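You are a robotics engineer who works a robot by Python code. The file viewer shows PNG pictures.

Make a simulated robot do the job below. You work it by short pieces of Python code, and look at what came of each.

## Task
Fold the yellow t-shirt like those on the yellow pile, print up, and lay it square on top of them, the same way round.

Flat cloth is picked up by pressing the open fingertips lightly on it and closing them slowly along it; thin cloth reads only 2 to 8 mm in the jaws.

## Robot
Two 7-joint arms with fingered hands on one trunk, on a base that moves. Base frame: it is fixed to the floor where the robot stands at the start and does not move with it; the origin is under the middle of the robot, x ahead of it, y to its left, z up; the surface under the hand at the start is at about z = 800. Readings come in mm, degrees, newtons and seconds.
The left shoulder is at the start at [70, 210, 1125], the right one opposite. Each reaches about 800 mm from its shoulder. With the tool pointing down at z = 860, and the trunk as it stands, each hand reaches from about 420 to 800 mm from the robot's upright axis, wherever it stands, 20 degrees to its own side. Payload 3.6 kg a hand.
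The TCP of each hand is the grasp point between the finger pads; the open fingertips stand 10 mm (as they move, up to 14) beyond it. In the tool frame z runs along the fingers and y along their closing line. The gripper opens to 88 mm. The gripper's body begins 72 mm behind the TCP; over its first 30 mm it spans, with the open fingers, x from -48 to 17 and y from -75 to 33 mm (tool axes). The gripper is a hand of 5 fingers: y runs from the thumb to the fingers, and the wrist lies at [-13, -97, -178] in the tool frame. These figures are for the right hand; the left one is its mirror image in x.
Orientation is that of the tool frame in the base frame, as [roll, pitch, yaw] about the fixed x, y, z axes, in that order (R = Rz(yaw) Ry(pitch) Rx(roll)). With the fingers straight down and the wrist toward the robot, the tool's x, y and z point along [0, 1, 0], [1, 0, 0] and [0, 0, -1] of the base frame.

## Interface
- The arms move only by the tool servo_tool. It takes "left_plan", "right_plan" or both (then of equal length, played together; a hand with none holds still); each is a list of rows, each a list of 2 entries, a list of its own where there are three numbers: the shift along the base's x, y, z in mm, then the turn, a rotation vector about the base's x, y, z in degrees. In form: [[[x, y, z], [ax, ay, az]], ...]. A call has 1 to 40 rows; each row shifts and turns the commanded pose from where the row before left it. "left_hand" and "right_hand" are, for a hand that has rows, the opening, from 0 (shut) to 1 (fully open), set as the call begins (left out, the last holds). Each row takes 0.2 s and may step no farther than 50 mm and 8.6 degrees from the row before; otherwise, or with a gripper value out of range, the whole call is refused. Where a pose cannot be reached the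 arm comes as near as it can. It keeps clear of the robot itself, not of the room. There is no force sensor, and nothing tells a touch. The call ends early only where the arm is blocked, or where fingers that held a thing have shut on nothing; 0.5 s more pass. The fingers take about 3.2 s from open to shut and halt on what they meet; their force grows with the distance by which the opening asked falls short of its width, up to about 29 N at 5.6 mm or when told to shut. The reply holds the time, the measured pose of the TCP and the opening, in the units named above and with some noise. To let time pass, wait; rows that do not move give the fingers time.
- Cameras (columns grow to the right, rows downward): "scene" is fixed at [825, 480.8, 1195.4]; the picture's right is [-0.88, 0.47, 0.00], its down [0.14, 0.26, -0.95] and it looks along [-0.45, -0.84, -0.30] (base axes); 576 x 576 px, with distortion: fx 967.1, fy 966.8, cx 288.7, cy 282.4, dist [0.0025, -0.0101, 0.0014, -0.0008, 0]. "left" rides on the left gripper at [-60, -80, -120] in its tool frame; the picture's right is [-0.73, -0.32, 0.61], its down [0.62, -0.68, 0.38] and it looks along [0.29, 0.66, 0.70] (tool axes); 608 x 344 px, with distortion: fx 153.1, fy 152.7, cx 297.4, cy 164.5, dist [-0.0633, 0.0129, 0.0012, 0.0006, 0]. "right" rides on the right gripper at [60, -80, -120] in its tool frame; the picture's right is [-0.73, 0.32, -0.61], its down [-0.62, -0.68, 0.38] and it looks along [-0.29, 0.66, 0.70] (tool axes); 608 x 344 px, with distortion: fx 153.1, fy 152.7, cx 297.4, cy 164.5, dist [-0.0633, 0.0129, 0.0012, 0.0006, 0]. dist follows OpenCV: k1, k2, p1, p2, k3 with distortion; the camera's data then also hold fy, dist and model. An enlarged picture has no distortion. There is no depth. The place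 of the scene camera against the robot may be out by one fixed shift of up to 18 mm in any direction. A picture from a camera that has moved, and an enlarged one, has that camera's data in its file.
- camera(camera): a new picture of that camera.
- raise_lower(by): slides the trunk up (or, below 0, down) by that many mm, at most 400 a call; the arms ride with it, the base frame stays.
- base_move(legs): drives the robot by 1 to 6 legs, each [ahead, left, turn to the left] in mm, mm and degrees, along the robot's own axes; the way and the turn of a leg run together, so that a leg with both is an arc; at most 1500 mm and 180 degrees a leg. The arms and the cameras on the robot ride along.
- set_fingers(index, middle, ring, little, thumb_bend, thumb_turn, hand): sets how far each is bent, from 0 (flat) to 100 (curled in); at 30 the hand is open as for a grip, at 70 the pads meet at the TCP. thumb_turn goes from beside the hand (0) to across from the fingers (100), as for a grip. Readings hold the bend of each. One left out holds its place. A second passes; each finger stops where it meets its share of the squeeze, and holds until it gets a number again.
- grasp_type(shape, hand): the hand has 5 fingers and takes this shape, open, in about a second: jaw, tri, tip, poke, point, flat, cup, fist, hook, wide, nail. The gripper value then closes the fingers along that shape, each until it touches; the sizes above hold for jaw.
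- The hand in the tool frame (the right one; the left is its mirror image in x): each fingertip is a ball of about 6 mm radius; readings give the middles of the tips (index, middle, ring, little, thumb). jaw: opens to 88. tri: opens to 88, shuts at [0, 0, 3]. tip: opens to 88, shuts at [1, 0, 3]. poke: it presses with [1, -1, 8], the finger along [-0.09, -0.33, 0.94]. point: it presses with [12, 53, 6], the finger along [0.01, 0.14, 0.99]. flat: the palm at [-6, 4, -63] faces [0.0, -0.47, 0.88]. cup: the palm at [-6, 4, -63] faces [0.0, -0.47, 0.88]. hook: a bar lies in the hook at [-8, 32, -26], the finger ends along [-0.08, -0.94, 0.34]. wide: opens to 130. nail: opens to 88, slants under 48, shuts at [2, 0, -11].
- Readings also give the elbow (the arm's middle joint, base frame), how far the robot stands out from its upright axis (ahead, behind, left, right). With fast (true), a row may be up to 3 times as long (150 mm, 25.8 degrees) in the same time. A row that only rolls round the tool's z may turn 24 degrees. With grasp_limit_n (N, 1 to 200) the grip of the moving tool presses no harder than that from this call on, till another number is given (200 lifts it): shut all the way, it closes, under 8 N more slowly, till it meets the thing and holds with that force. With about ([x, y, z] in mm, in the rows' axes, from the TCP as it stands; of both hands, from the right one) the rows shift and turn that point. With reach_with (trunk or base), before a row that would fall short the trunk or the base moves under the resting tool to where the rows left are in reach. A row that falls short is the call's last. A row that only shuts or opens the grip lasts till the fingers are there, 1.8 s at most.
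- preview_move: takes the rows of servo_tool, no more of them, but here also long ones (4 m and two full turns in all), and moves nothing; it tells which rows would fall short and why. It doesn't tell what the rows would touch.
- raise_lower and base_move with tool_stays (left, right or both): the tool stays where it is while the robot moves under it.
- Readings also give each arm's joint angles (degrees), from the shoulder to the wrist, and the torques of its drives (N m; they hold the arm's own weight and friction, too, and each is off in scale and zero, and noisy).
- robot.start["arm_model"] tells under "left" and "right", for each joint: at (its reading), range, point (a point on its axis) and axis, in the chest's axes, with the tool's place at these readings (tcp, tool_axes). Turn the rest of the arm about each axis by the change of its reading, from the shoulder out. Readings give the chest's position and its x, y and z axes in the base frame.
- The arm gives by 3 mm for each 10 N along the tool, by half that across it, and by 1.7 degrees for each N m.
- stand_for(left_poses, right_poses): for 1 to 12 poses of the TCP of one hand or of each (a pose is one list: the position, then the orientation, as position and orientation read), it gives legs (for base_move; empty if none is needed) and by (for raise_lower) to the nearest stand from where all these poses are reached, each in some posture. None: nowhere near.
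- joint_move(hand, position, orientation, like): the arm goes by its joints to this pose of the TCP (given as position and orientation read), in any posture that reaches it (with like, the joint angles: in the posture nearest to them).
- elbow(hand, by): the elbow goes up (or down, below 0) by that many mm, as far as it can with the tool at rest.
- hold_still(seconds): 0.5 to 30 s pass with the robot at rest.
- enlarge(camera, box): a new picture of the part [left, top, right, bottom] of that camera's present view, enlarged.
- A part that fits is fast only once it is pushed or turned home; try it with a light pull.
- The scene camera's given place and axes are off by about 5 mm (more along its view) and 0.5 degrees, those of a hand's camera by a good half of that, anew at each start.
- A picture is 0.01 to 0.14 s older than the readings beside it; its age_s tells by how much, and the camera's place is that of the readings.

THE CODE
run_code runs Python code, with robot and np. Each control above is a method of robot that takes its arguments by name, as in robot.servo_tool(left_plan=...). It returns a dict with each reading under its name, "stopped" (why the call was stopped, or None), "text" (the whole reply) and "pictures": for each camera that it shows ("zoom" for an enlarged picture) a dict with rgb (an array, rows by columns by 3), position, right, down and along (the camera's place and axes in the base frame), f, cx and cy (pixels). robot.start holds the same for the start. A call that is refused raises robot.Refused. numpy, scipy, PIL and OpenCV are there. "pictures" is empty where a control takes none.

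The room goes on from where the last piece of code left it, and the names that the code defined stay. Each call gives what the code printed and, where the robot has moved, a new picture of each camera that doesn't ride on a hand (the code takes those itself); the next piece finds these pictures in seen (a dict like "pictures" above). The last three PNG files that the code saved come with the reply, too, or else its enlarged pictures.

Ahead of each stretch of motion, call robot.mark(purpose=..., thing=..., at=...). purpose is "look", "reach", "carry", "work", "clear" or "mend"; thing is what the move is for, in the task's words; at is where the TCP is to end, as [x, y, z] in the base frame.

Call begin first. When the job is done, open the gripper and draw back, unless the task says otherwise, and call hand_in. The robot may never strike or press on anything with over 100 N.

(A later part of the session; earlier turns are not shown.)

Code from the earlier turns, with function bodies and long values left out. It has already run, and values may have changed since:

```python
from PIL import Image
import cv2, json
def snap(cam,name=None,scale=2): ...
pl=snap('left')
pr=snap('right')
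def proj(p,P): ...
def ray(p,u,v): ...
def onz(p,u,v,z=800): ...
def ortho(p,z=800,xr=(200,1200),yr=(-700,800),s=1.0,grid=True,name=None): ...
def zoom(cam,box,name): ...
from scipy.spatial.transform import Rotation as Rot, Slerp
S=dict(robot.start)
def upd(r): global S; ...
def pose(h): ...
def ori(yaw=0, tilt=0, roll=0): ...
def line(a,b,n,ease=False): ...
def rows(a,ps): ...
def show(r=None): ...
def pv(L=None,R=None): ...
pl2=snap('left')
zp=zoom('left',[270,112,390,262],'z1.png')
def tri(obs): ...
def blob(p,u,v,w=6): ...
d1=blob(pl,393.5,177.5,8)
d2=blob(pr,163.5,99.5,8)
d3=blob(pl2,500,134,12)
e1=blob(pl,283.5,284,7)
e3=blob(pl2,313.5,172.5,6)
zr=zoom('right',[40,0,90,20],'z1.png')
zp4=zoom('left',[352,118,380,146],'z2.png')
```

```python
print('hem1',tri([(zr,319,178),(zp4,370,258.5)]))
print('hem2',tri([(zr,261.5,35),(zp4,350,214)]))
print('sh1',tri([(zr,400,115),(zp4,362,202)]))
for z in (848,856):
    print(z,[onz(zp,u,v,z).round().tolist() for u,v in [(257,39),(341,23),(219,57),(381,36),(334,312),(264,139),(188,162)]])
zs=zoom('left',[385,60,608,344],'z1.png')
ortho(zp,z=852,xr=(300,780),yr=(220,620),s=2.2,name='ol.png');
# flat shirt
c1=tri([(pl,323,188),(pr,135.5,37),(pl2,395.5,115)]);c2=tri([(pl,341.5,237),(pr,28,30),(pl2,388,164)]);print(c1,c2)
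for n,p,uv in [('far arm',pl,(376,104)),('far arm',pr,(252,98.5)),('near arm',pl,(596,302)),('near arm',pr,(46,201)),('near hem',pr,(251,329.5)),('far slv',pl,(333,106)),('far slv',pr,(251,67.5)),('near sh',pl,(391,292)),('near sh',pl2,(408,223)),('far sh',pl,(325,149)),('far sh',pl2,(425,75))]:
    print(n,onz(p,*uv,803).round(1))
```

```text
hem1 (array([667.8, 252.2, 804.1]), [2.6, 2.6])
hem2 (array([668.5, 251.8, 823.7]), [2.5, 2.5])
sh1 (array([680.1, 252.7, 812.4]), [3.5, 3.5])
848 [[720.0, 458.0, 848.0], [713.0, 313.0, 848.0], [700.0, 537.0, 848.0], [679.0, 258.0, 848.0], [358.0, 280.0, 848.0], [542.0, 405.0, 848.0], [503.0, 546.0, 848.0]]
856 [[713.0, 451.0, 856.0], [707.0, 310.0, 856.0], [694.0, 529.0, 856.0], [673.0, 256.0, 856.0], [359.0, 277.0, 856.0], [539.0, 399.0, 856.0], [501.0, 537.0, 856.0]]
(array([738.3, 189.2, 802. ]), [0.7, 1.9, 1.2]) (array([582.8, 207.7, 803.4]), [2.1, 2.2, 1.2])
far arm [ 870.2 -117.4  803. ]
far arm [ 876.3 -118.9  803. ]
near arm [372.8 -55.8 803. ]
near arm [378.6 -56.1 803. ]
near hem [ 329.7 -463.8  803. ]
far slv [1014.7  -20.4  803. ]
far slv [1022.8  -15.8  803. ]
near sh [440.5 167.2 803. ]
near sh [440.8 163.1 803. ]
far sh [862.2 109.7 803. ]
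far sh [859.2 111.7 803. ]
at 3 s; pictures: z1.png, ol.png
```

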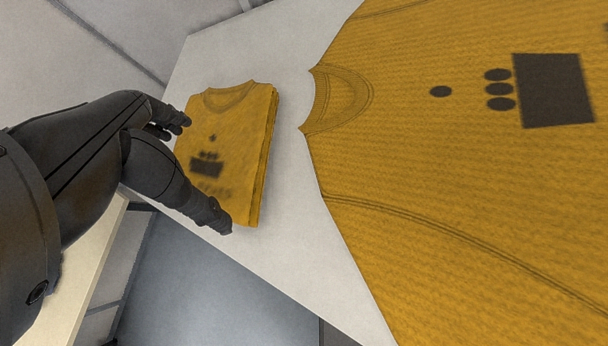

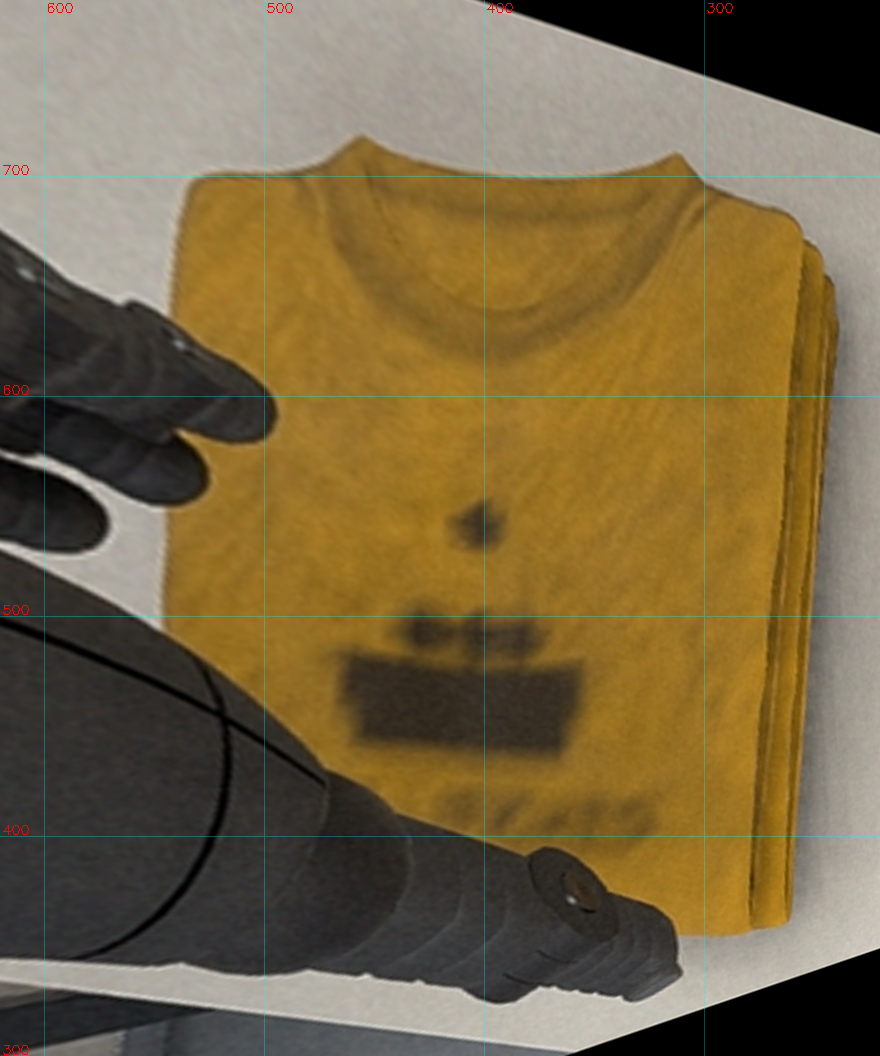

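```python
TH=-7.1
O=np.array([660.5,198.5,0]); es=np.array([np.cos(np.radians(TH)),np.sin(np.radians(TH)),0]); eu=np.array([-es[1],es[0],0]); ez=np.array([0,0,1.])
def W(s,u,z): return O+s*es+u*eu+z*ez
def SU(P): d=np.asarray(P,float)-O; return np.array([d@es,d@eu,d[2]]).round(1)
def P(s,u,z,yaw=0,tilt=0,roll=0): return (W(s,u,z),ori(TH+yaw,tilt,roll))
seq=[(-142,812,0),(30,1060,0),(-200,825,25),(82,812,0),(-160,1060,0),(95,820,0)]
r=pv(L=[P(s,-70,z,0,t) for s,z,t in seq],R=[P(s,-672,z,0,t) for s,z,t in seq])
for yaw in (90,45,0,-90):
    print(yaw, robot.stand_for(left_poses=[[*W(-175,-362,815),*ori(TH+yaw).as_euler('xyz',degrees=True)],[*W(-175,-362,1200),*ori(TH+yaw).as_euler('xyz',degrees=True)]],right_poses=[[*W(57,-362,815),*ori(TH+90).as_euler('xyz',degrees=True)],[*W(57,-362,1200),*ori(TH+90).as_euler('xyz',degrees=True)]])['text'])
```

```text
every row is in reach
left fingertips at the last pose, as now bent (base frame): [[794.0, 106.0, 818.0], [797.0, 120.0, 817.0], [798.0, 134.0, 820.0], [798.0, 147.0, 836.0], [696.0, 123.0, 819.0]]
right fingertips at the last pose, as now bent (base frame): [[720.0, -481.0, 819.0], [719.0, -495.0, 818.0], [717.0, -509.0, 821.0], [714.0, -521.0, 837.0], [621.0, -474.0, 819.0]]
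90 legs: [[225.0, -150.0, 0.0]]
by: 200.0
45 legs: [[75.0, -225.0, 0.0], [0.0, 0.0, 30.0]]
by: 100.0
0 legs: [[150.0, -150.0, 0.0], [0.0, 0.0, 15.0]]
by: 0.0
-90 legs: [[225.0, 0.0, 0.0]]
by: 0.0
at 3 s; pictures: scene
```

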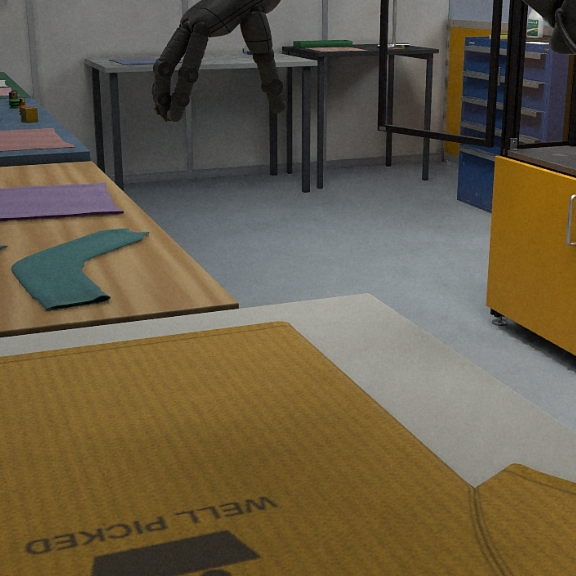

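```python
from scipy.optimize import least_squares
AM=robot.start['arm_model']
def fk(h,q):
    m=AM[h]; Rm=np.eye(3); t=np.zeros(3); pts=[]
    for i in range(7):
        ax=np.array(m['axis'][i]);ax/=np.linalg.norm(ax);p=np.array(m['point'][i])
        pts.append(Rm@p+t)
        Ri=Rot.from_rotvec(ax*np.radians(q[i]-m['at'][i])).as_matrix()
        t=Rm@(p-Ri@p)+t; Rm=Rm@Ri
    return Rm@np.array(m['tcp'])+t, Rm@np.array(m['tool_axes']).T, pts
def ik(h,ps,base=(0,0,0),cz=1124.5,q0=None,n=6,margin=3):
    Rb=Rot.from_euler('z',base[2],degrees=True).as_matrix(); c=np.array([base[0],base[1],cz])+Rb@np.array([2.5,0,0])
    tp=Rb.T@(ps[0]-c); tR=Rb.T@ps[1].as_matrix()
    rg=np.array(AM[h]['range']); lo=rg[:,0]+margin; hi=rg[:,1]-margin; mid=rg.mean(1); hw=(hi-lo)/2
    def f(q):
        p,Rm,_=fk(h,q)
        return np.r_[p-tp,Rot.from_matrix(Rm@tR.T).as_rotvec(degrees=True)*3,((q-mid)/hw)**3*0.7]
    best=None; rs=np.random.RandomState(0)
    for k in range(n):
        x=np.clip(q0 if (q0 is not None and k==0) else (AM[h]['at'] if k==0 else rs.uniform(lo,hi)),lo+.1,hi-.1)
        s=least_squares(f,x,bounds=(lo,hi),max_nfev=60)
        if best is None or s.cost<best.cost: best=s
        if best.cost<0.5: break
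    e=f(best.x)
    return best.x.round(),round(np.linalg.norm(e[:3]),1),round(np.linalg.norm(e[3:6])/3,1),(Rb@fk(h,best.x)[2][3]+c).round()
print(fk('left',S['left_joint angles'])[0]+S['chest position'],S['left_position'])
import time;t0=time.time()
for base in [(0,0,-7),(20,-200,-7),(0,-300,15)]:
  for z,cz in ((815,1124),(1220,1250)):
    print(base,z)
    for yaw in (90,45,0,-90): print('  L',yaw,ik('left',P(-175,-362,z,yaw),base,cz,n=3))
    for yaw in (90,60,0): print('  R',yaw,ik('right',P(57,-362,z,yaw),base,cz,n=3))
print(time.time()-t0)
```

```text
[ 425.95896052  231.63656633 1102.3780042 ] [428.9, 231.0, 1100.5]
(0, 0, -7) 815
  L 90 (array([ 104.,  -20., -133.,   73.,  114.,  -78.,  168.]), np.float64(13.3), np.float64(9.6), array([ 355.,   43., 1174.]))
  L 45 (array([ 104.,  -20., -130.,   83.,  -92.,   78.,  -34.]), np.float64(0.2), np.float64(0.1), array([ 354.,   42., 1174.]))
  L 0 (array([  99.,   -3., -124.,  101.,   54.,  -68.,  120.]), np.float64(0.0), np.float64(0.0), array([ 391.,  123., 1158.]))
  L -90 (array([ 77.,  18., -97.,  90.,  91., -44., -23.]), np.float64(0.0), np.float64(0.0), array([ 393.,  232., 1053.]))
  R 90 (array([ 79.,   3., -99.,  11., -45.,  67.,  88.]), np.float64(19.0), np.float64(7.2), array([ 344., -239., 1059.]))
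  R 60 (array([ 77.,   9., -89.,  25., -64.,  53., 124.]), np.float64(0.0), np.float64(0.0), array([ 339., -272., 1056.]))
  R 0 (array([ 47.,  -9.,  -9.,  59.,  -7., -70.,  13.]), np.float64(0.0), np.float64(0.0), array([ 288., -196.,  938.]))
(0, 0, -7) 1220
  L 90 (array([ 153.,  -20., -137.,   82.,  151.,  -78.,  143.]), np.float64(21.7), np.float64(16.7), array([ 224.,   61., 1493.]))
  L 45 (array([ 151.,  -20., -130.,   81.,  -48.,   78.,  -67.]), np.float64(0.0), np.float64(0.0), array([ 230.,   59., 1488.]))
  L 0 (array([ 140.,    2., -114.,  100.,  100.,  -66.,   92.]), np.float64(0.0), np.float64(0.0), array([ 297.,  162., 1479.]))
  L -90 (array([111.,  18., -91.,  88., 122., -61., -21.]), np.float64(0.0), np.float64(0.0), array([ 382.,  233., 1357.]))
  R 90 (array([ 112.,    5., -142.,   23.,   -0.,   78.,   99.]), np.float64(18.4), np.float64(9.3), array([ 333., -259., 1346.]))
  R 60 (array([ 106.,    5., -105.,   18.,  -45.,   76.,  132.]), np.float64(0.0), np.float64(0.0), array([ 339., -253., 1331.]))
  R 0 (array([ 113.,   15., -105.,   57.,   88.,  -67.,   44.]), np.float64(0.0), np.float64(0.0), array([ 318., -304., 1361.]))
(20, -200, -7) 815
  L 90 (array([ 114.,   -2., -144.,  103.,  110.,  -72.,  169.]), np.float64(5.8), np.float64(4.8), array([ 399.,  -60., 1228.]))
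  L 45 (array([ 114.,    6., -142.,  123.,   69.,  -71.,  163.]), np.float64(0.0), np.float64(0.0), array([ 404.,  -20., 1228.]))
  L 0 (array([  97.,   37., -128.,  133.,   31.,  -73.,  114.]), np.float64(0.0), np.float64(0.0), array([ 392.,  136., 1138.]))
  L -90 (array([ 76.,  54., -97., 113.,  98., -45., -41.]), np.float64(0.0), np.float64(0.0), array([ 338.,  207., 1070.]))
  R 90 (array([ 75., -16., -73.,  11., -78.,  59., 105.]), np.float64(18.5), np.float64(6.6), array([ 355., -342., 1058.]))
  R 60 (array([ 76., -12., -88.,  21., -79.,  47., 144.]), np.float64(0.0), np.float64(0.0), array([ 358., -358., 1053.]))
  R 0 (array([  81.,  -14., -106.,   39., -121.,   56., -111.]), np.float64(0.0), np.float64(0.0), array([ 360., -352., 1069.]))
(20, -200, -7) 1220
  L 90 (array([ 163.,   -1., -144.,  110.,  140.,  -78.,  142.]), np.float64(7.0), np.float64(5.2), array([ 224.,  -37., 1536.]))
  L 45 (array([ 160.,   16., -133.,  122.,  113.,  -74.,  121.]), np.float64(0.0), np.float64(0.0), array([ 243.,   47., 1527.]))
  L 0 (array([ 147.,   41., -118.,  132.,   92.,  -69.,   86.]), np.float64(0.0), np.float64(0.0), array([ 282.,  166., 1450.]))
  L -90 (array([117.,  53., -96., 112., 131., -67., -34.]), np.float64(0.0), np.float64(0.0), array([ 326.,  206., 1342.]))
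  R 90 (array([104., -15., -88.,  11., -54.,  78., 119.]), np.float64(18.4), np.float64(7.2), array([ 355., -345., 1321.]))
  R 60 (array([106., -17., -96.,  12., -58.,  71., 148.]), np.float64(0.5), np.float64(0.2), array([ 351., -335., 1326.]))
  R 0 (array([ 114.,  -15., -110.,   36.,  -84.,   70., -127.]), np.float64(0.0), np.float64(0.0), array([ 342., -342., 1359.]))
(0, -300, 15) 815
  L 90 (array([ 110.,   -9., -140.,   93.,  -82.,   73.,  -21.]), np.float64(0.0), np.float64(0.0), array([ 309.,  -67., 1208.]))
  L 45 (array([ 107.,    7., -134.,  111.,   59.,  -70.,  138.]), np.float64(0.0), np.float64(0.0), array([ 298.,   14., 1195.]))
  L 0 (array([  83.,   35., -108.,  117.,   36.,  -61.,   79.]), np.float64(0.0), np.float64(0.0), array([ 229.,  137., 1083.]))
  L -90 (array([  80.,   31., -100.,   87.,  118.,  -57.,  -70.]), np.float64(0.0), np.float64(0.0), array([ 240.,  123., 1073.]))
  R 90 (array([ 77.,  -1., -84.,  11., -64.,  59., 112.]), np.float64(3.1), np.float64(1.1), array([ 401., -373., 1057.]))
  R 60 (array([  62.,    9.,  -52.,   49., -125.,   57.,  169.]), np.float64(0.0), np.float64(0.0), array([ 398., -438.,  996.]))
  R 0 (array([  86.,    2., -114.,   49., -117.,   60.,  -95.]), np.float64(0.0), np.float64(0.0), array([ 414., -392., 1090.]))
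(0, -300, 15) 1220
  L 90 (array([ 155.,  -12., -143.,   92.,  -42.,   78.,  -59.]), np.float64(0.0), np.float64(0.0), array([ 173., -119., 1510.]))
  L 45 (array([ 148.,   13., -125.,  110.,  103.,  -69.,  104.]), np.float64(0.0), np.float64(0.0), array([ 170.,   11., 1500.]))
  L 0 (array([ 131.,   34., -109.,  116.,   91.,  -61.,   62.]), np.float64(0.0), np.float64(0.0), array([ 175.,  120., 1421.]))
  L -90 (array([ 115.,   31., -100.,   86.,  143.,  -76.,  -61.]), np.float64(0.0), np.float64(0.0), array([ 224.,  116., 1363.]))
  R 90 (array([ 107.,   -2., -119.,   11.,  -27.,   78.,  124.]), np.float64(4.3), np.float64(1.7), array([ 400., -375., 1325.]))
  R 60 (array([ 117.,   10., -123.,   46.,  -45.,   54.,  169.]), np.float64(0.0), np.float64(0.0), array([ 399., -438., 1377.]))
  R 0 (array([ 118.,   -0., -122.,   47.,  -82.,   72., -114.]), np.float64(0.0), np.float64(0.0), array([ 383., -389., 1383.]))
3.7970211505889893
at 3 s; pictures: none, as the robot has not moved
```

```python
CMD={}
def go(L=None,R=None,lh=None,rh=None,fromcmd=False,**kw):
    if L: kw['left_plan']=rows(CMD['left'] if fromcmd else pose('left'),L); CMD['left']=L[-1]
    if R: kw['right_plan']=rows(CMD['right'] if fromcmd else pose('right'),R); CMD['right']=R[-1]
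    if lh is not None: kw['left_hand']=lh
    if rh is not None: kw['right_hand']=rh
    r=upd(robot.servo_tool(**kw)); show()
    return r
def tips(h):
    p,Rr=pose(h); return p+Rr.apply(np.array(S[h+'_fingertips']))
UL,UR=-70,-672
robot.mark(purpose='reach',thing='yellow t-shirt, near fold line',at=W(-142,UL,812).round().tolist())
r=go(line(pose('left'),P(-142,UL,850),10,True),line(pose('right'),P(-142,UR,850),10,True),0.7,0.7)
for h in('left','right'): print(S[h+'_fingertips'],S[h+'_bend'],S[h+'_joint torques'])
pl3=snap('left');pr3=snap('right')
```

```text
t 6.0 stopped None base [-0.4, 0.2, -0.3] chest [2.5, -1.0, 1125.1]
left [510.0, 145.7, 849.8] [180.0, -0.1, 83.3] open 62.4 elbow [305.0, 406.0, 1163.0] q [103.2, 44.0, -125.1, 117.9, 43.7, -53.9, 88.3]
right [435.5, -450.4, 850.7] [180.0, 0.0, 82.8] open 62.4 elbow [90.0, -514.0, 1175.0] q [5.6, 101.9, -33.3, 115.1, 55.6, -30.9, 53.3]
[[-5.1, 35.6, 4.4], [8.6, 36.6, 3.2], [23.2, 37.1, -0.3], [35.9, 39.6, -10.3], [0.7, -37.4, 3.5]] [42.0, 42.0, 42.0, 42.0, 42.0, 99.0] [11.94, -2.34, 5.64, 2.66, -0.27, 0.3, -0.01]
[[5.5, 37.7, 4.0], [-8.4, 37.1, 2.6], [-23.1, 36.9, -0.3], [-34.8, 39.1, -11.3], [0.3, -38.2, 2.1]] [42.0, 42.0, 42.0, 42.0, 42.0, 99.0] [7.61, 11.34, 3.42, -0.8, -0.26, 0.19, 0.02]
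at 6 s; pictures: scene, left.png, right.png
```

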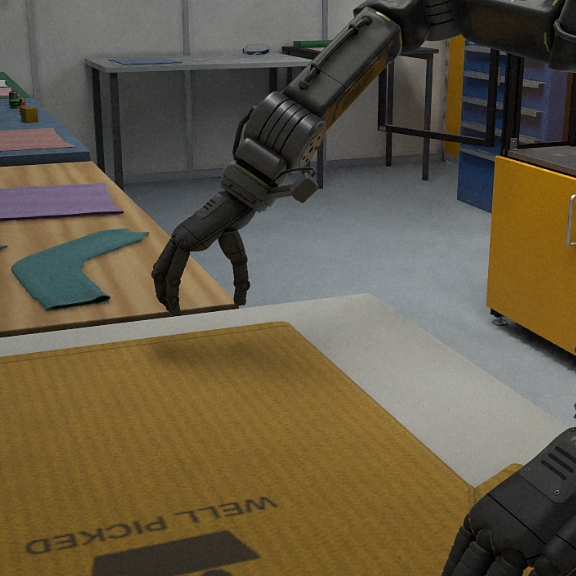

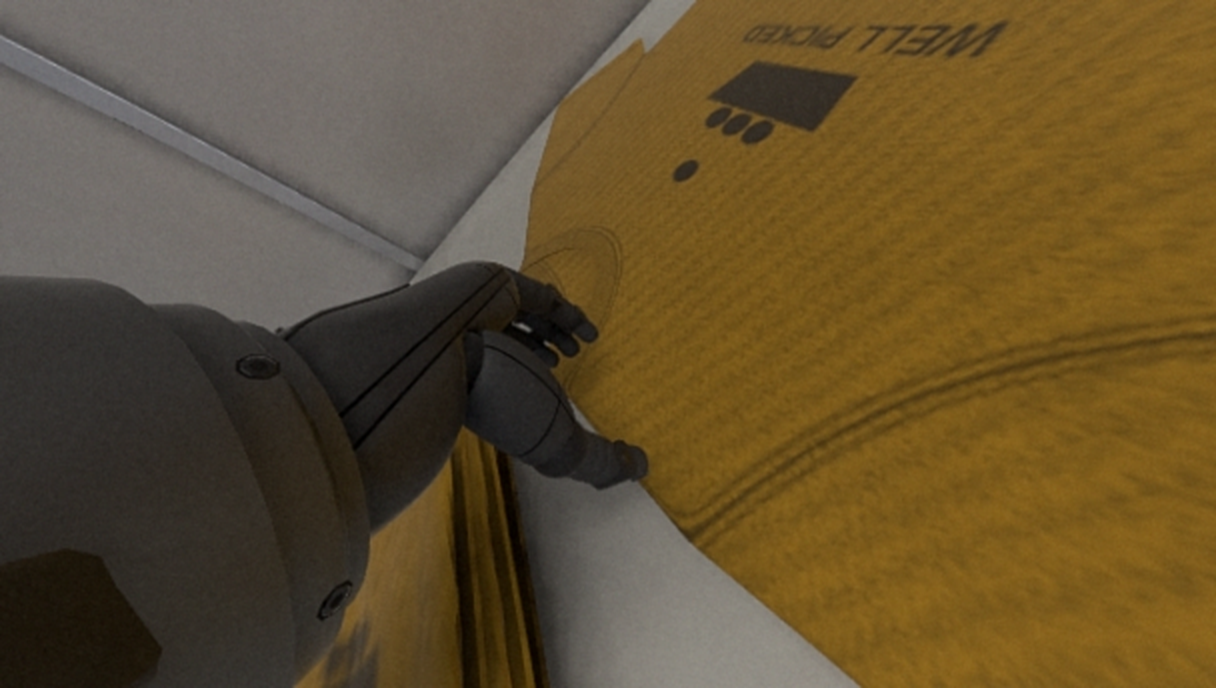

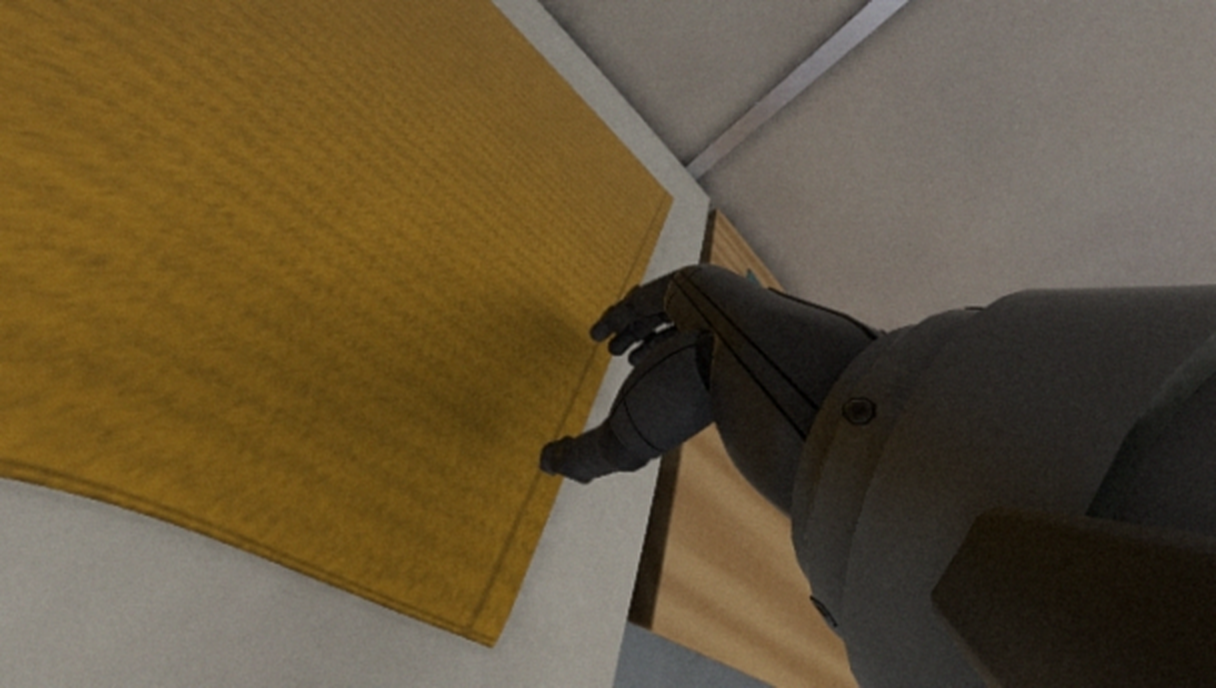

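```python
def ortho2(p,z=803,sr=(-420,420),ur=(-780,80),s=1.2,name=None,marks=(),gain=1.5):
    ss=np.arange(sr[1],sr[0],-1/s); us=np.arange(ur[1],ur[0],-1/s)
    A,B=np.meshgrid(ss,us,indexing='ij')
    X=O+A[...,None]*es+B[...,None]*eu+z*ez
    u,v=proj(p,X)
    im=cv2.remap(np.ascontiguousarray(p['rgb']),u.astype('f4'),v.astype('f4'),cv2.INTER_CUBIC)
    im=np.clip(im.astype(float)*gain,0,255).astype('u1'); ov=im.copy()
    for x in range(int(np.ceil(sr[0]/50))*50,int(sr[1])+1,50):
        r=int(round((sr[1]-x)*s)); cv2.line(ov,(0,r),(im.shape[1],r),(0,255,255),1)
        for q in(im,ov): cv2.putText(q,str(x),(2,r-2),0,0.4,(255,0,0),1)
    for y in range(int(np.ceil(ur[0]/50))*50,int(ur[1])+1,50):
        c=int(round((ur[1]-y)*s)); cv2.line(ov,(c,0),(c,im.shape[0]),(0,255,255),1)
        for q in(im,ov): cv2.putText(q,str(y),(c+2,12),0,0.4,(255,0,0),1)
    im=cv2.addWeighted(im,0.75,ov,0.25,0)
    for m in marks:
        a=SU(m); cv2.circle(im,(int((ur[1]-a[1])*s),int((sr[1]-a[0])*s)),max(2,int(6*s)),(255,0,255),1)
    if name: Image.fromarray(im).save(name)
    return im
d4=blob(pl3,343,85.5,9)
print('dot',tri([(pl,*d1),(pl3,*d4)]),tri([(pl,*d1),(pr,*d2),(pl2,*d3),(pl3,*d4)]))
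print('hem corner',tri([(pr,251,329.5),(pr3,246.5,323)]),'shoulder',tri([(pl,391,292),(pl3,346.5,270.5)]))
print('far hem',SU(onz(pr3,336,97,803)),'near hem',SU(onz(pr3,246.5,323,803)))
ortho2(pl3,sr=(-300,100),ur=(-300,60),s=2,name='ol.png',marks=tips('left'))
ortho2(pr3,sr=(-300,300),ur=(-780,-400),s=1.6,name='or.png',marks=tips('right'));
```

```text
dot (array([635.5,   9.4, 807.9]), [0.2, 0.2]) (array([637. ,   8.3, 806.4]), [1.3, 1.7, 1.1, 0.2])
hem corner (array([ 327.2, -469.1,  796.2]), [1.8, 1.8]) shoulder (array([440.1, 168.6, 797. ]), [0.3, 0.3])
far hem [ 252.1 -699.8  803. ] near hem [-248.5 -701.6  803. ]
at 6 s; pictures: ol.png, or.png
```

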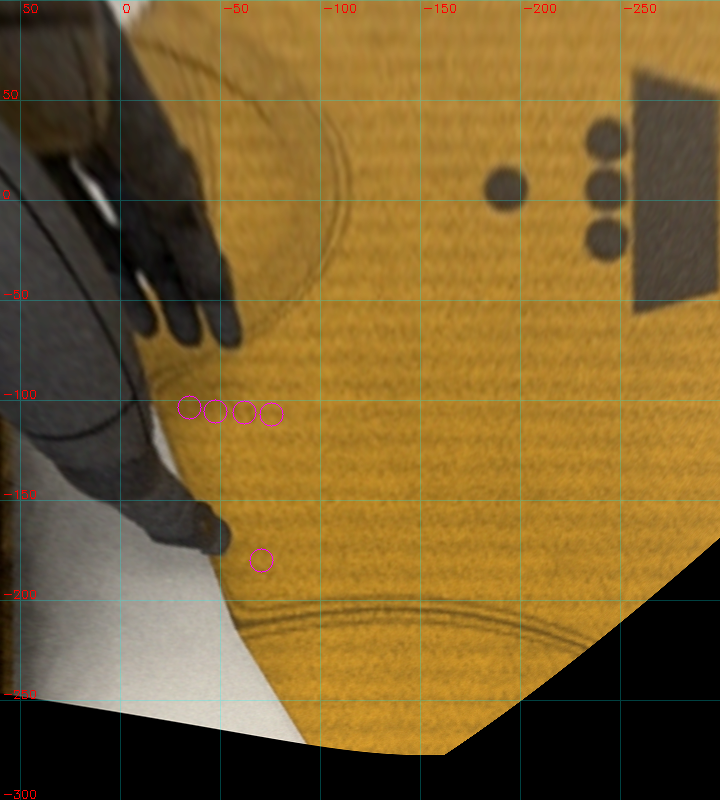

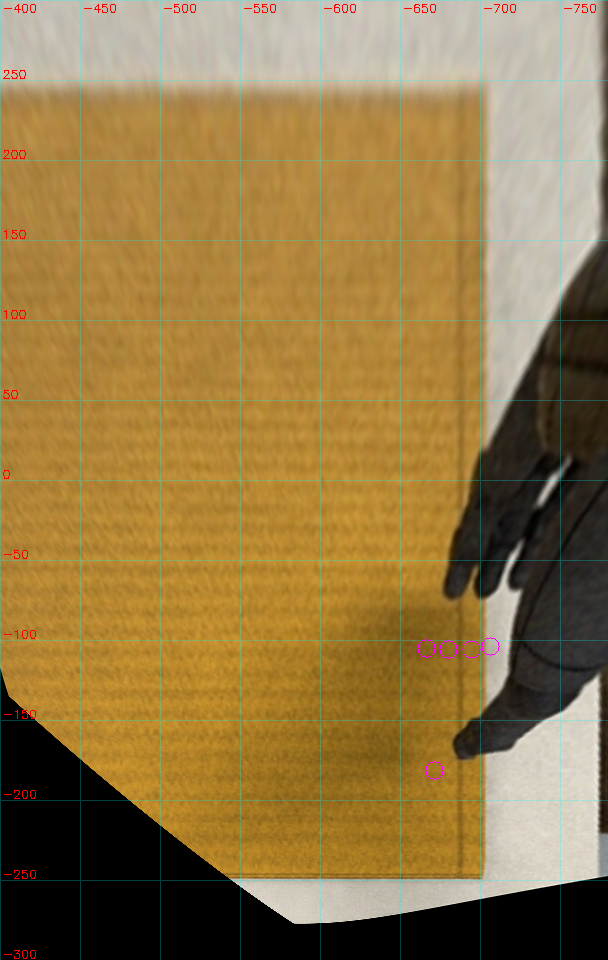

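```python
def jac(h):
    q=np.array(S[h+'_joint angles'],float); p0=fk(h,q)[0]
    return np.array([(fk(h,q+np.eye(7)[i]*0.1)[0]-p0)/np.radians(0.1)/1000 for i in range(7)])
def tq(h): return np.array(S[h+'_joint torques'])
zs_=[835,823,816,812]
r=go([P(-142,UL,z) for z in zs_],[P(-142,UR,z) for z in zs_])
T0={h:tq(h) for h in('left','right')}
for h in('left','right'): print(tq(h),jac(h)[:,2].round(2),tips(h)[:,2].round(1))
pl4=snap('left');pr4=snap('right');z=zoom('scene',[130,270,310,390],'z1.png')
```

```text
t 7.6 stopped None base [-0.4, 0.2, -0.3] chest [2.4, -1.0, 1125.2]
left [511.3, 146.7, 812.3] [179.9, 0.3, 82.9] open 62.4 elbow [310.0, 403.0, 1138.0] q [97.0, 43.3, -125.0, 114.7, 37.5, -51.8, 90.5]
right [436.5, -450.8, 812.3] [179.9, 0.0, 82.8] open 62.4 elbow [93.0, -517.0, 1139.0] q [4.2, 95.4, -34.4, 112.0, 48.8, -31.2, 54.4]
[11.22 -1.41  5.04  2.54 -0.21  0.3  -0.05] [ 0.44  0.01  0.35 -0.01 -0.07  0.01  0.01] [808.  809.1 812.5 822.5 808.7]
[ 7.09 10.7   3.49 -0.55 -0.14  0.06  0.  ] [ 0.37  0.24  0.37  0.01 -0.03  0.07  0.01] [808.4 809.8 812.7 823.7 810.1]
at 8 s; pictures: scene, left.png, right.png, z1.png
```

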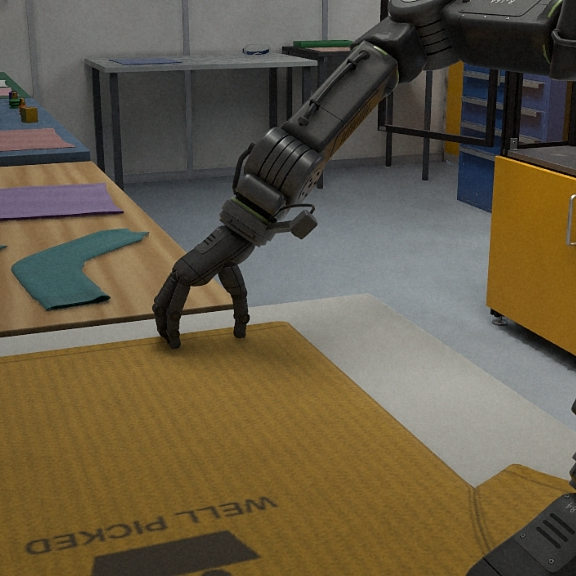

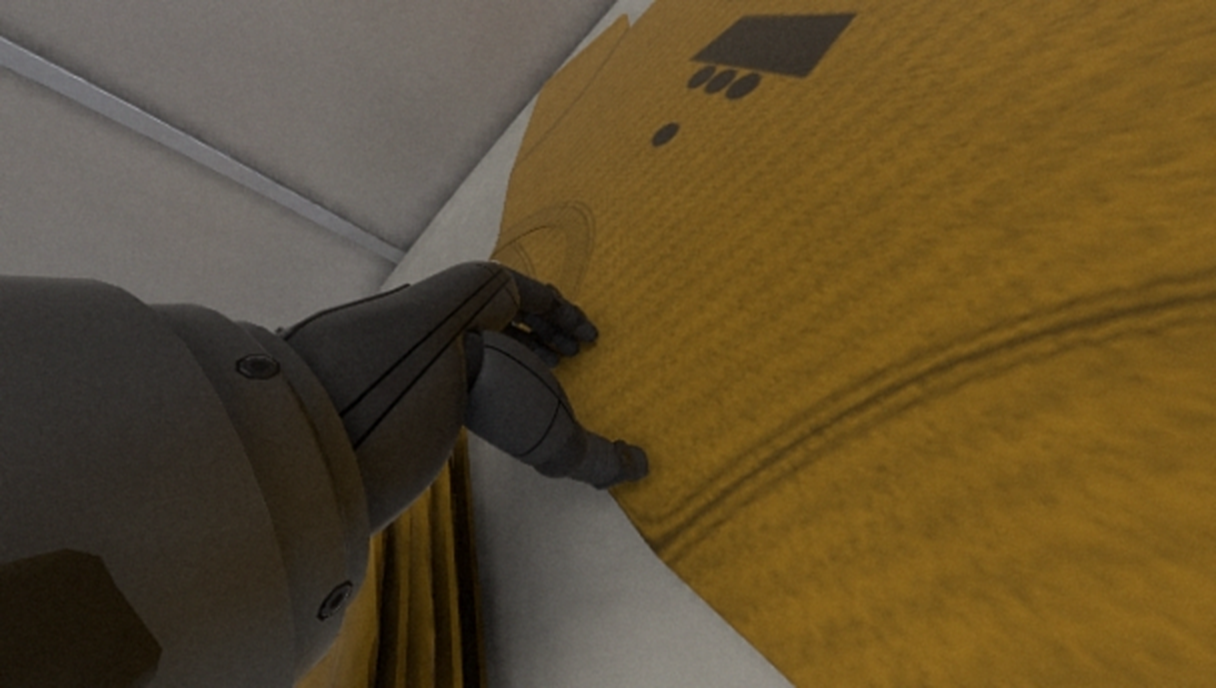

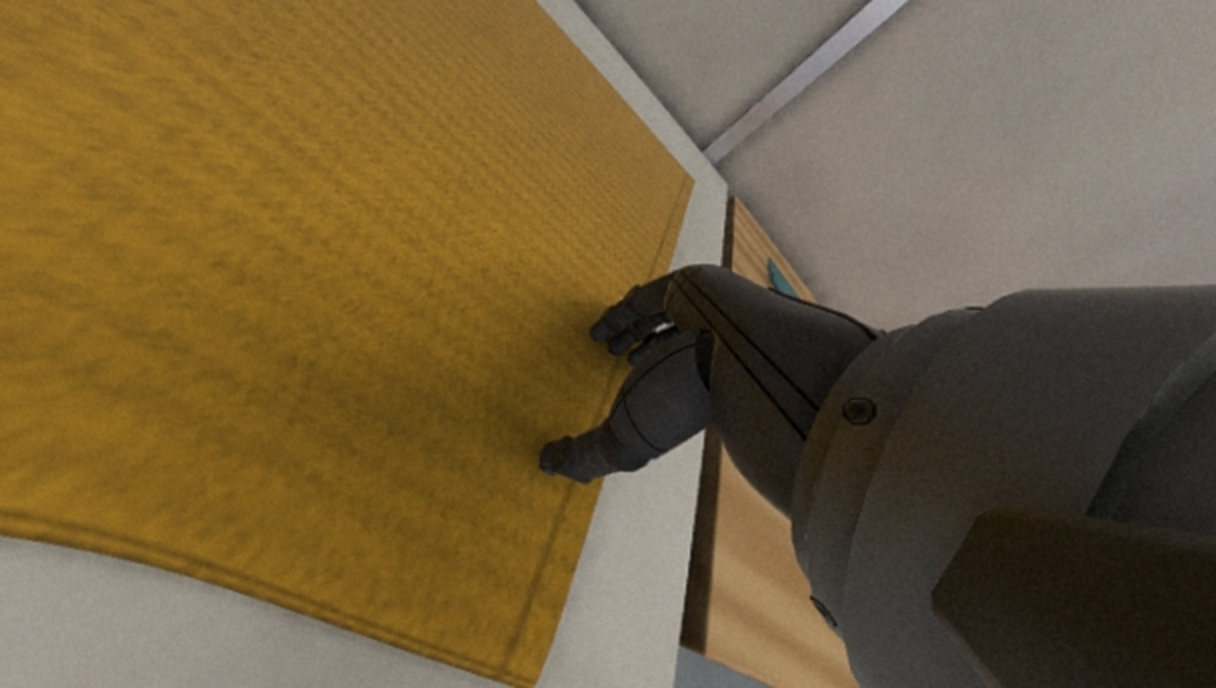

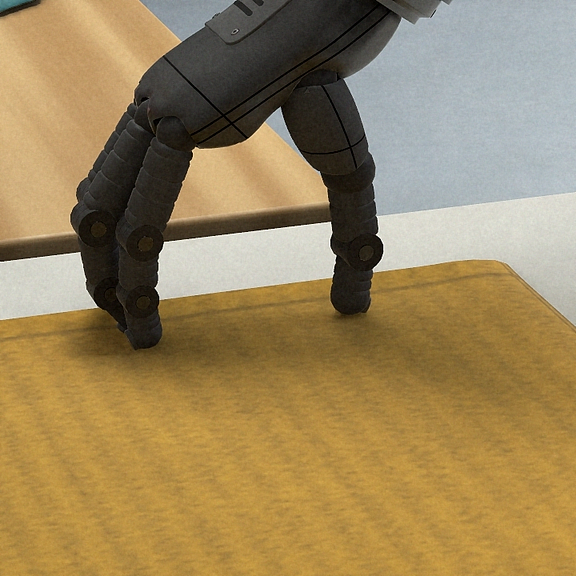

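```python
zs_=[810,808]
r=go([P(-142,UL,z) for z in zs_],[P(-142,UR,z) for z in zs_])
def force(h,t0):
    J=jac(h); return np.linalg.lstsq(J,-(tq(h)-t0),rcond=None)[0].round(1)
for h in('left','right'): print(tq(h),force(h,T0[h]),tips(h)[:,2].round(1),S[h+'_bend'])
z=zoom('scene',[130,270,310,390],'z1.png')
```

```text
t 8.5 stopped None base [-0.4, 0.2, -0.3] chest [1.0, -0.6, 1125.4]
left [510.8, 146.7, 811.0] [179.8, 0.1, 82.9] open 62.2 elbow [311.0, 402.0, 1136.0] q [96.6, 43.1, -124.9, 114.5, 37.1, -52.0, 90.6]
right [436.6, -450.9, 810.6] [179.7, 0.0, 83.3] open 59.6 elbow [93.0, -517.0, 1137.0] q [4.1, 94.8, -34.3, 111.5, 48.8, -30.8, 53.5]
[ 8.59 -2.37  2.51  3.32  0.53  0.09 -0.07] [1.5 0.9 5.8] [806.6 807.9 811.4 821.4 807.4] [42.0, 42.0, 42.0, 42.0, 42.0, 99.0]
[ 3.87  9.22  1.85 -0.36  0.27 -0.27 -0.07] [ 0.8 -0.5  5.9] [808.4 808.2 811.1 822.1 808.3] [42.0, 42.0, 42.0, 42.0, 43.0, 99.0]
at 9 s; pictures: scene, z1.png
```

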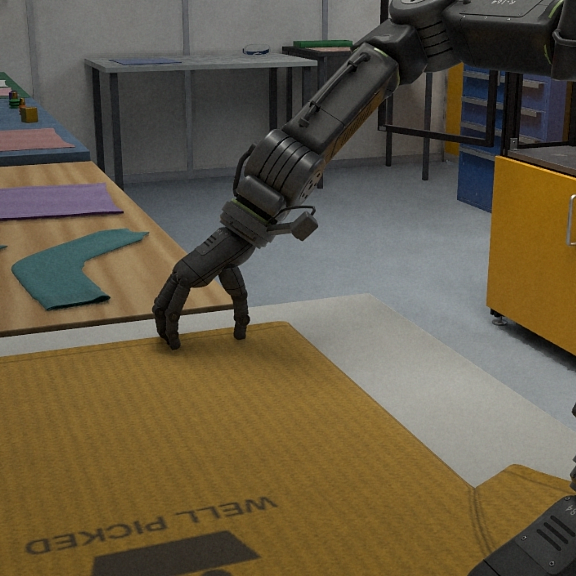

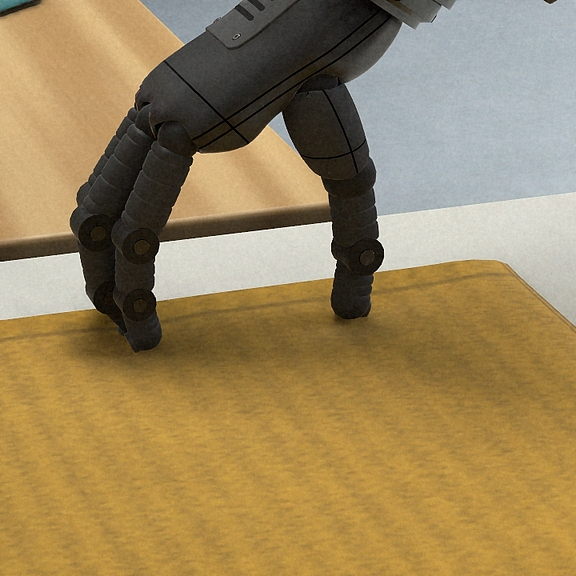

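```python
Z=[[0,0,0],[0,0,0]]
r=upd(robot.servo_tool(left_plan=[Z]*4,right_plan=[Z]*4,left_hand=0,right_hand=0)); show()
for h in('left','right'): print(tq(h),force(h,T0[h]),tips(h)[:,2].round(1),S[h+'_bend'],S[h+'_fingertips'])
a=zoom('left',[260,130,360,260],'z2.png');a=zoom('right',[250,130,350,260],'z3.png');z=zoom('scene',[130,270,310,390],'z1.png')
```

```text
t 12.5 stopped None base [-0.5, 0.2, -0.3] chest [0.1, -0.3, 1125.2]
left [510.2, 146.7, 811.6] [-180.0, 0.0, 82.8] open 0.0 elbow [311.0, 402.0, 1137.0] q [96.8, 42.9, -125.0, 114.3, 37.7, -51.9, 90.2]
right [435.8, -449.8, 811.7] [179.9, -0.1, 83.3] open 0.0 elbow [93.0, -517.0, 1136.0] q [4.1, 94.8, -34.1, 111.5, 49.5, -31.1, 53.0]
[ 7.91 -2.11  2.75  2.53  0.27  0.02 -0.03] [-1.3  1.3  8.4] [808.1 808.4 811.1 821.4 808.7] [70.0, 71.0, 71.0, 72.0, 67.0, 100.0] [[-7.0, 3.0, 3.5], [9.4, 2.1, 3.2], [23.9, -0.2, 0.5], [35.7, 0.3, -9.8], [-0.6, -11.9, 2.9]]
[ 3.21  9.25  1.41 -0.8  -0.04 -0.24 -0.05] [0.4 0.5 7.5] [807.8 808.3 812.2 821.9 808.6] [70.0, 71.0, 72.0, 72.0, 69.0, 100.0] [[6.1, 3.4, 3.9], [-8.9, 2.7, 3.4], [-23.0, -1.8, -0.5], [-36.2, -0.4, -10.3], [0.5, -8.7, 3.1]]
at 13 s; pictures: scene, z2.png, z3.png, z1.png
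```

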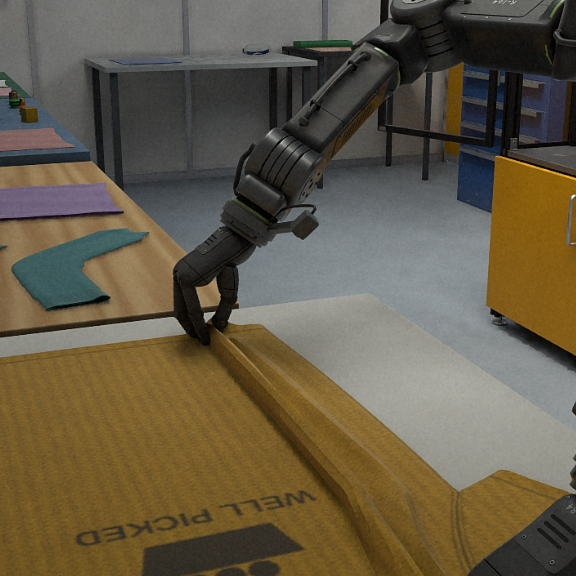

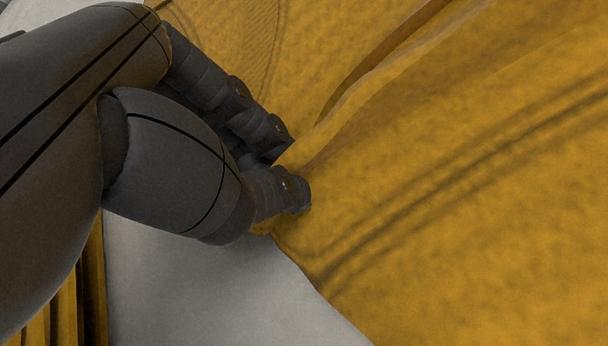

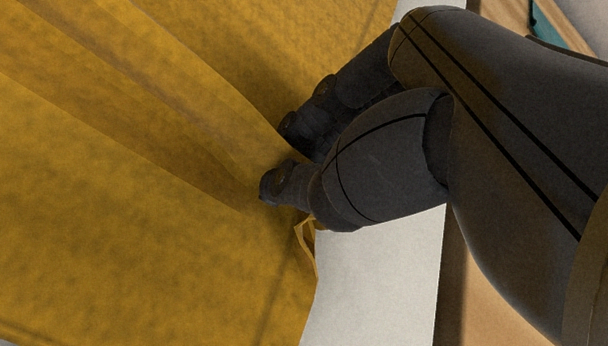

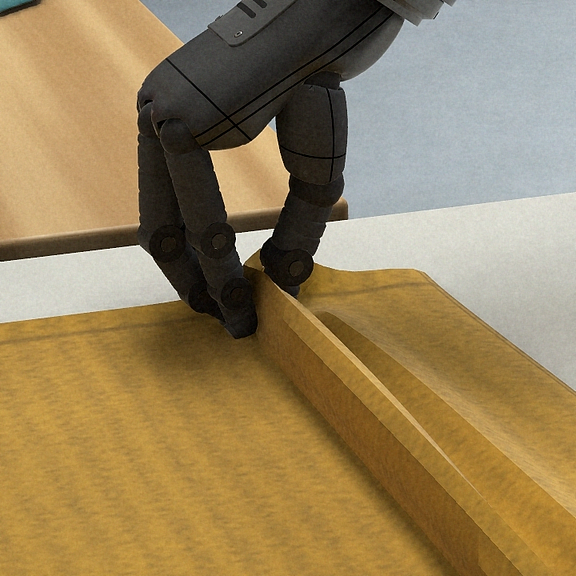

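```python
robot.mark(purpose='work',thing='yellow t-shirt, fold near side under',at=W(-207,UL,822).round().tolist())
path=[(-142,816),(-139,828),(-131,845),(-120,865),(-108,885)]
r=go([P(s,UL+min(2,i),z) for i,(s,z) in enumerate(path)],[P(s,UR-min(2,i),z) for i,(s,z) in enumerate(path)])
a=snap('left');a=snap('right')
```

```text
t 14.7 stopped None base [-0.4, 0.2, -0.3] chest [2.7, -1.0, 1124.1]
left [545.6, 144.6, 881.4] [-179.8, 0.0, 82.9] open 0.0 elbow [309.0, 397.0, 1181.0] q [107.1, 41.9, -123.6, 111.1, 53.9, -50.9, 79.7]
right [470.8, -457.5, 881.1] [-179.9, 0.3, 82.8] open 0.0 elbow [95.1, -517.0, 1138.0] q [8.0, 93.9, -22.8, 109.3, 66.1, -43.0, 37.8]
at 15 s; pictures: scene, left.png, right.png
```

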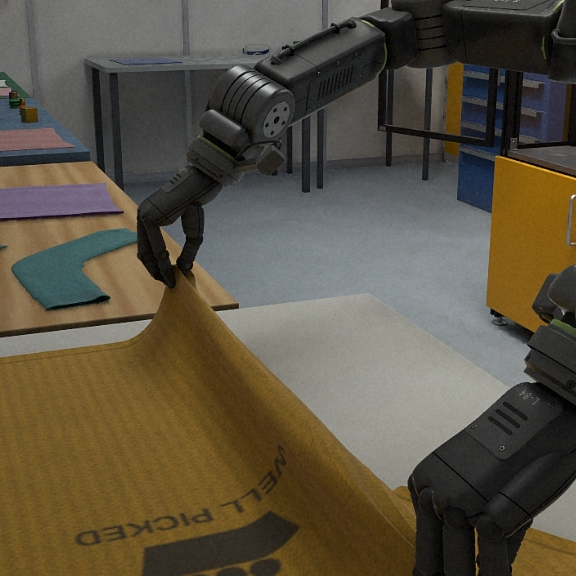

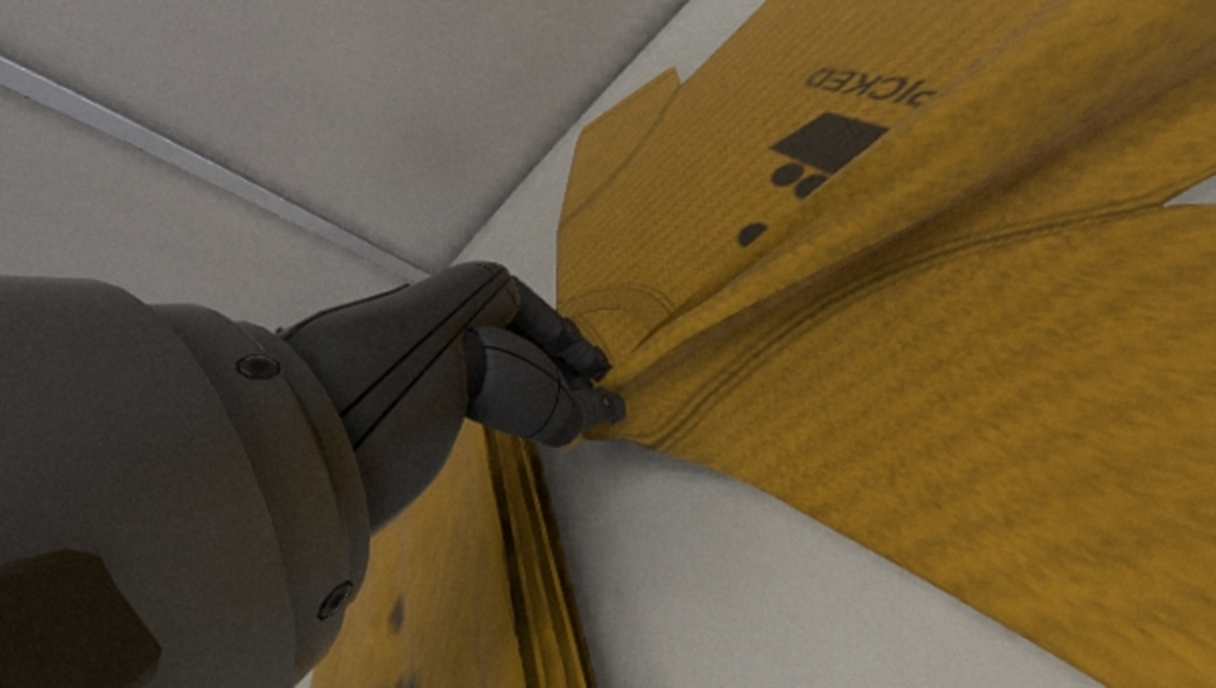

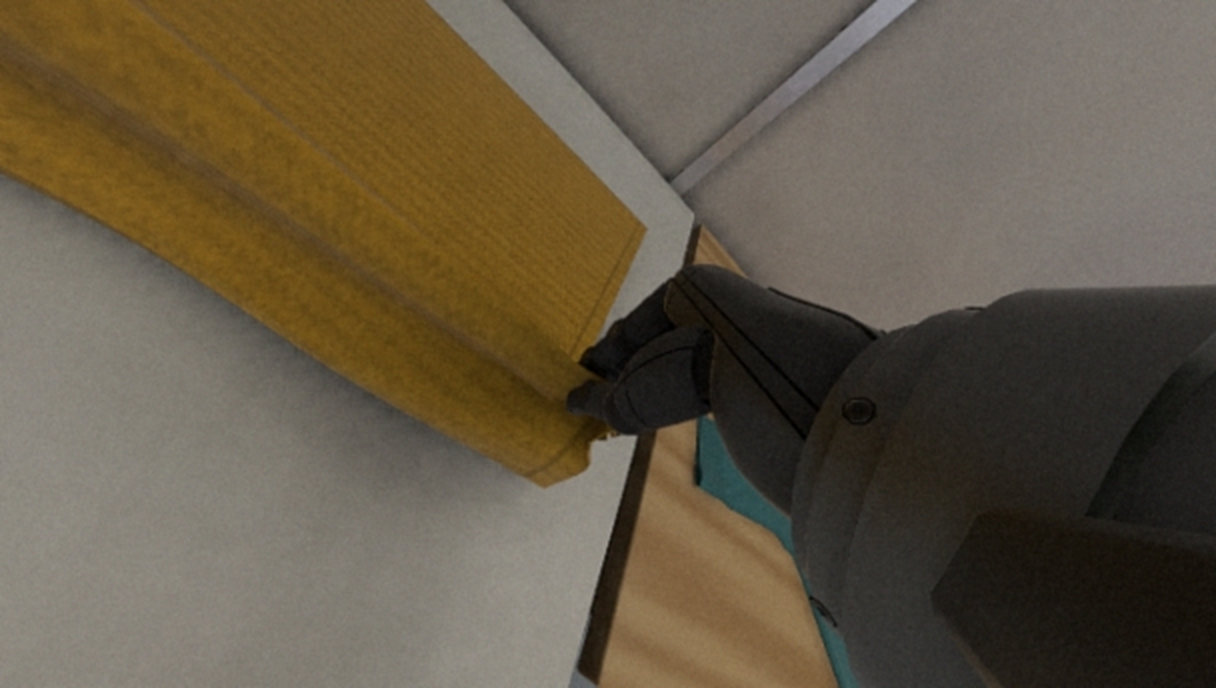

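```python
UL2,UR2=UL+3,UR-3
r=go(line(pose('left'),P(35,UL2,1062),10,True),line(pose('right'),P(35,UR2,1062),10,True))
a=snap('left');b=snap('right')
```

```text
t 17.3 stopped None base [-0.4, 0.2, -0.3] chest [4.1, -1.3, 1125.7]
left [687.6, 127.6, 1061.2] [179.9, -0.3, 82.8] open 0.0 elbow [341.0, 309.0, 1234.0] q [113.8, 23.8, -111.6, 65.7, 92.9, -57.8, 36.7]
right [612.0, -476.4, 1062.1] [179.9, -0.3, 82.8] open 0.0 elbow [245.0, -464.0, 1118.0] q [81.4, 59.8, -51.3, 68.7, 67.0, -80.2, 9.6]
at 18 s; pictures: scene, left.png, right.png
```

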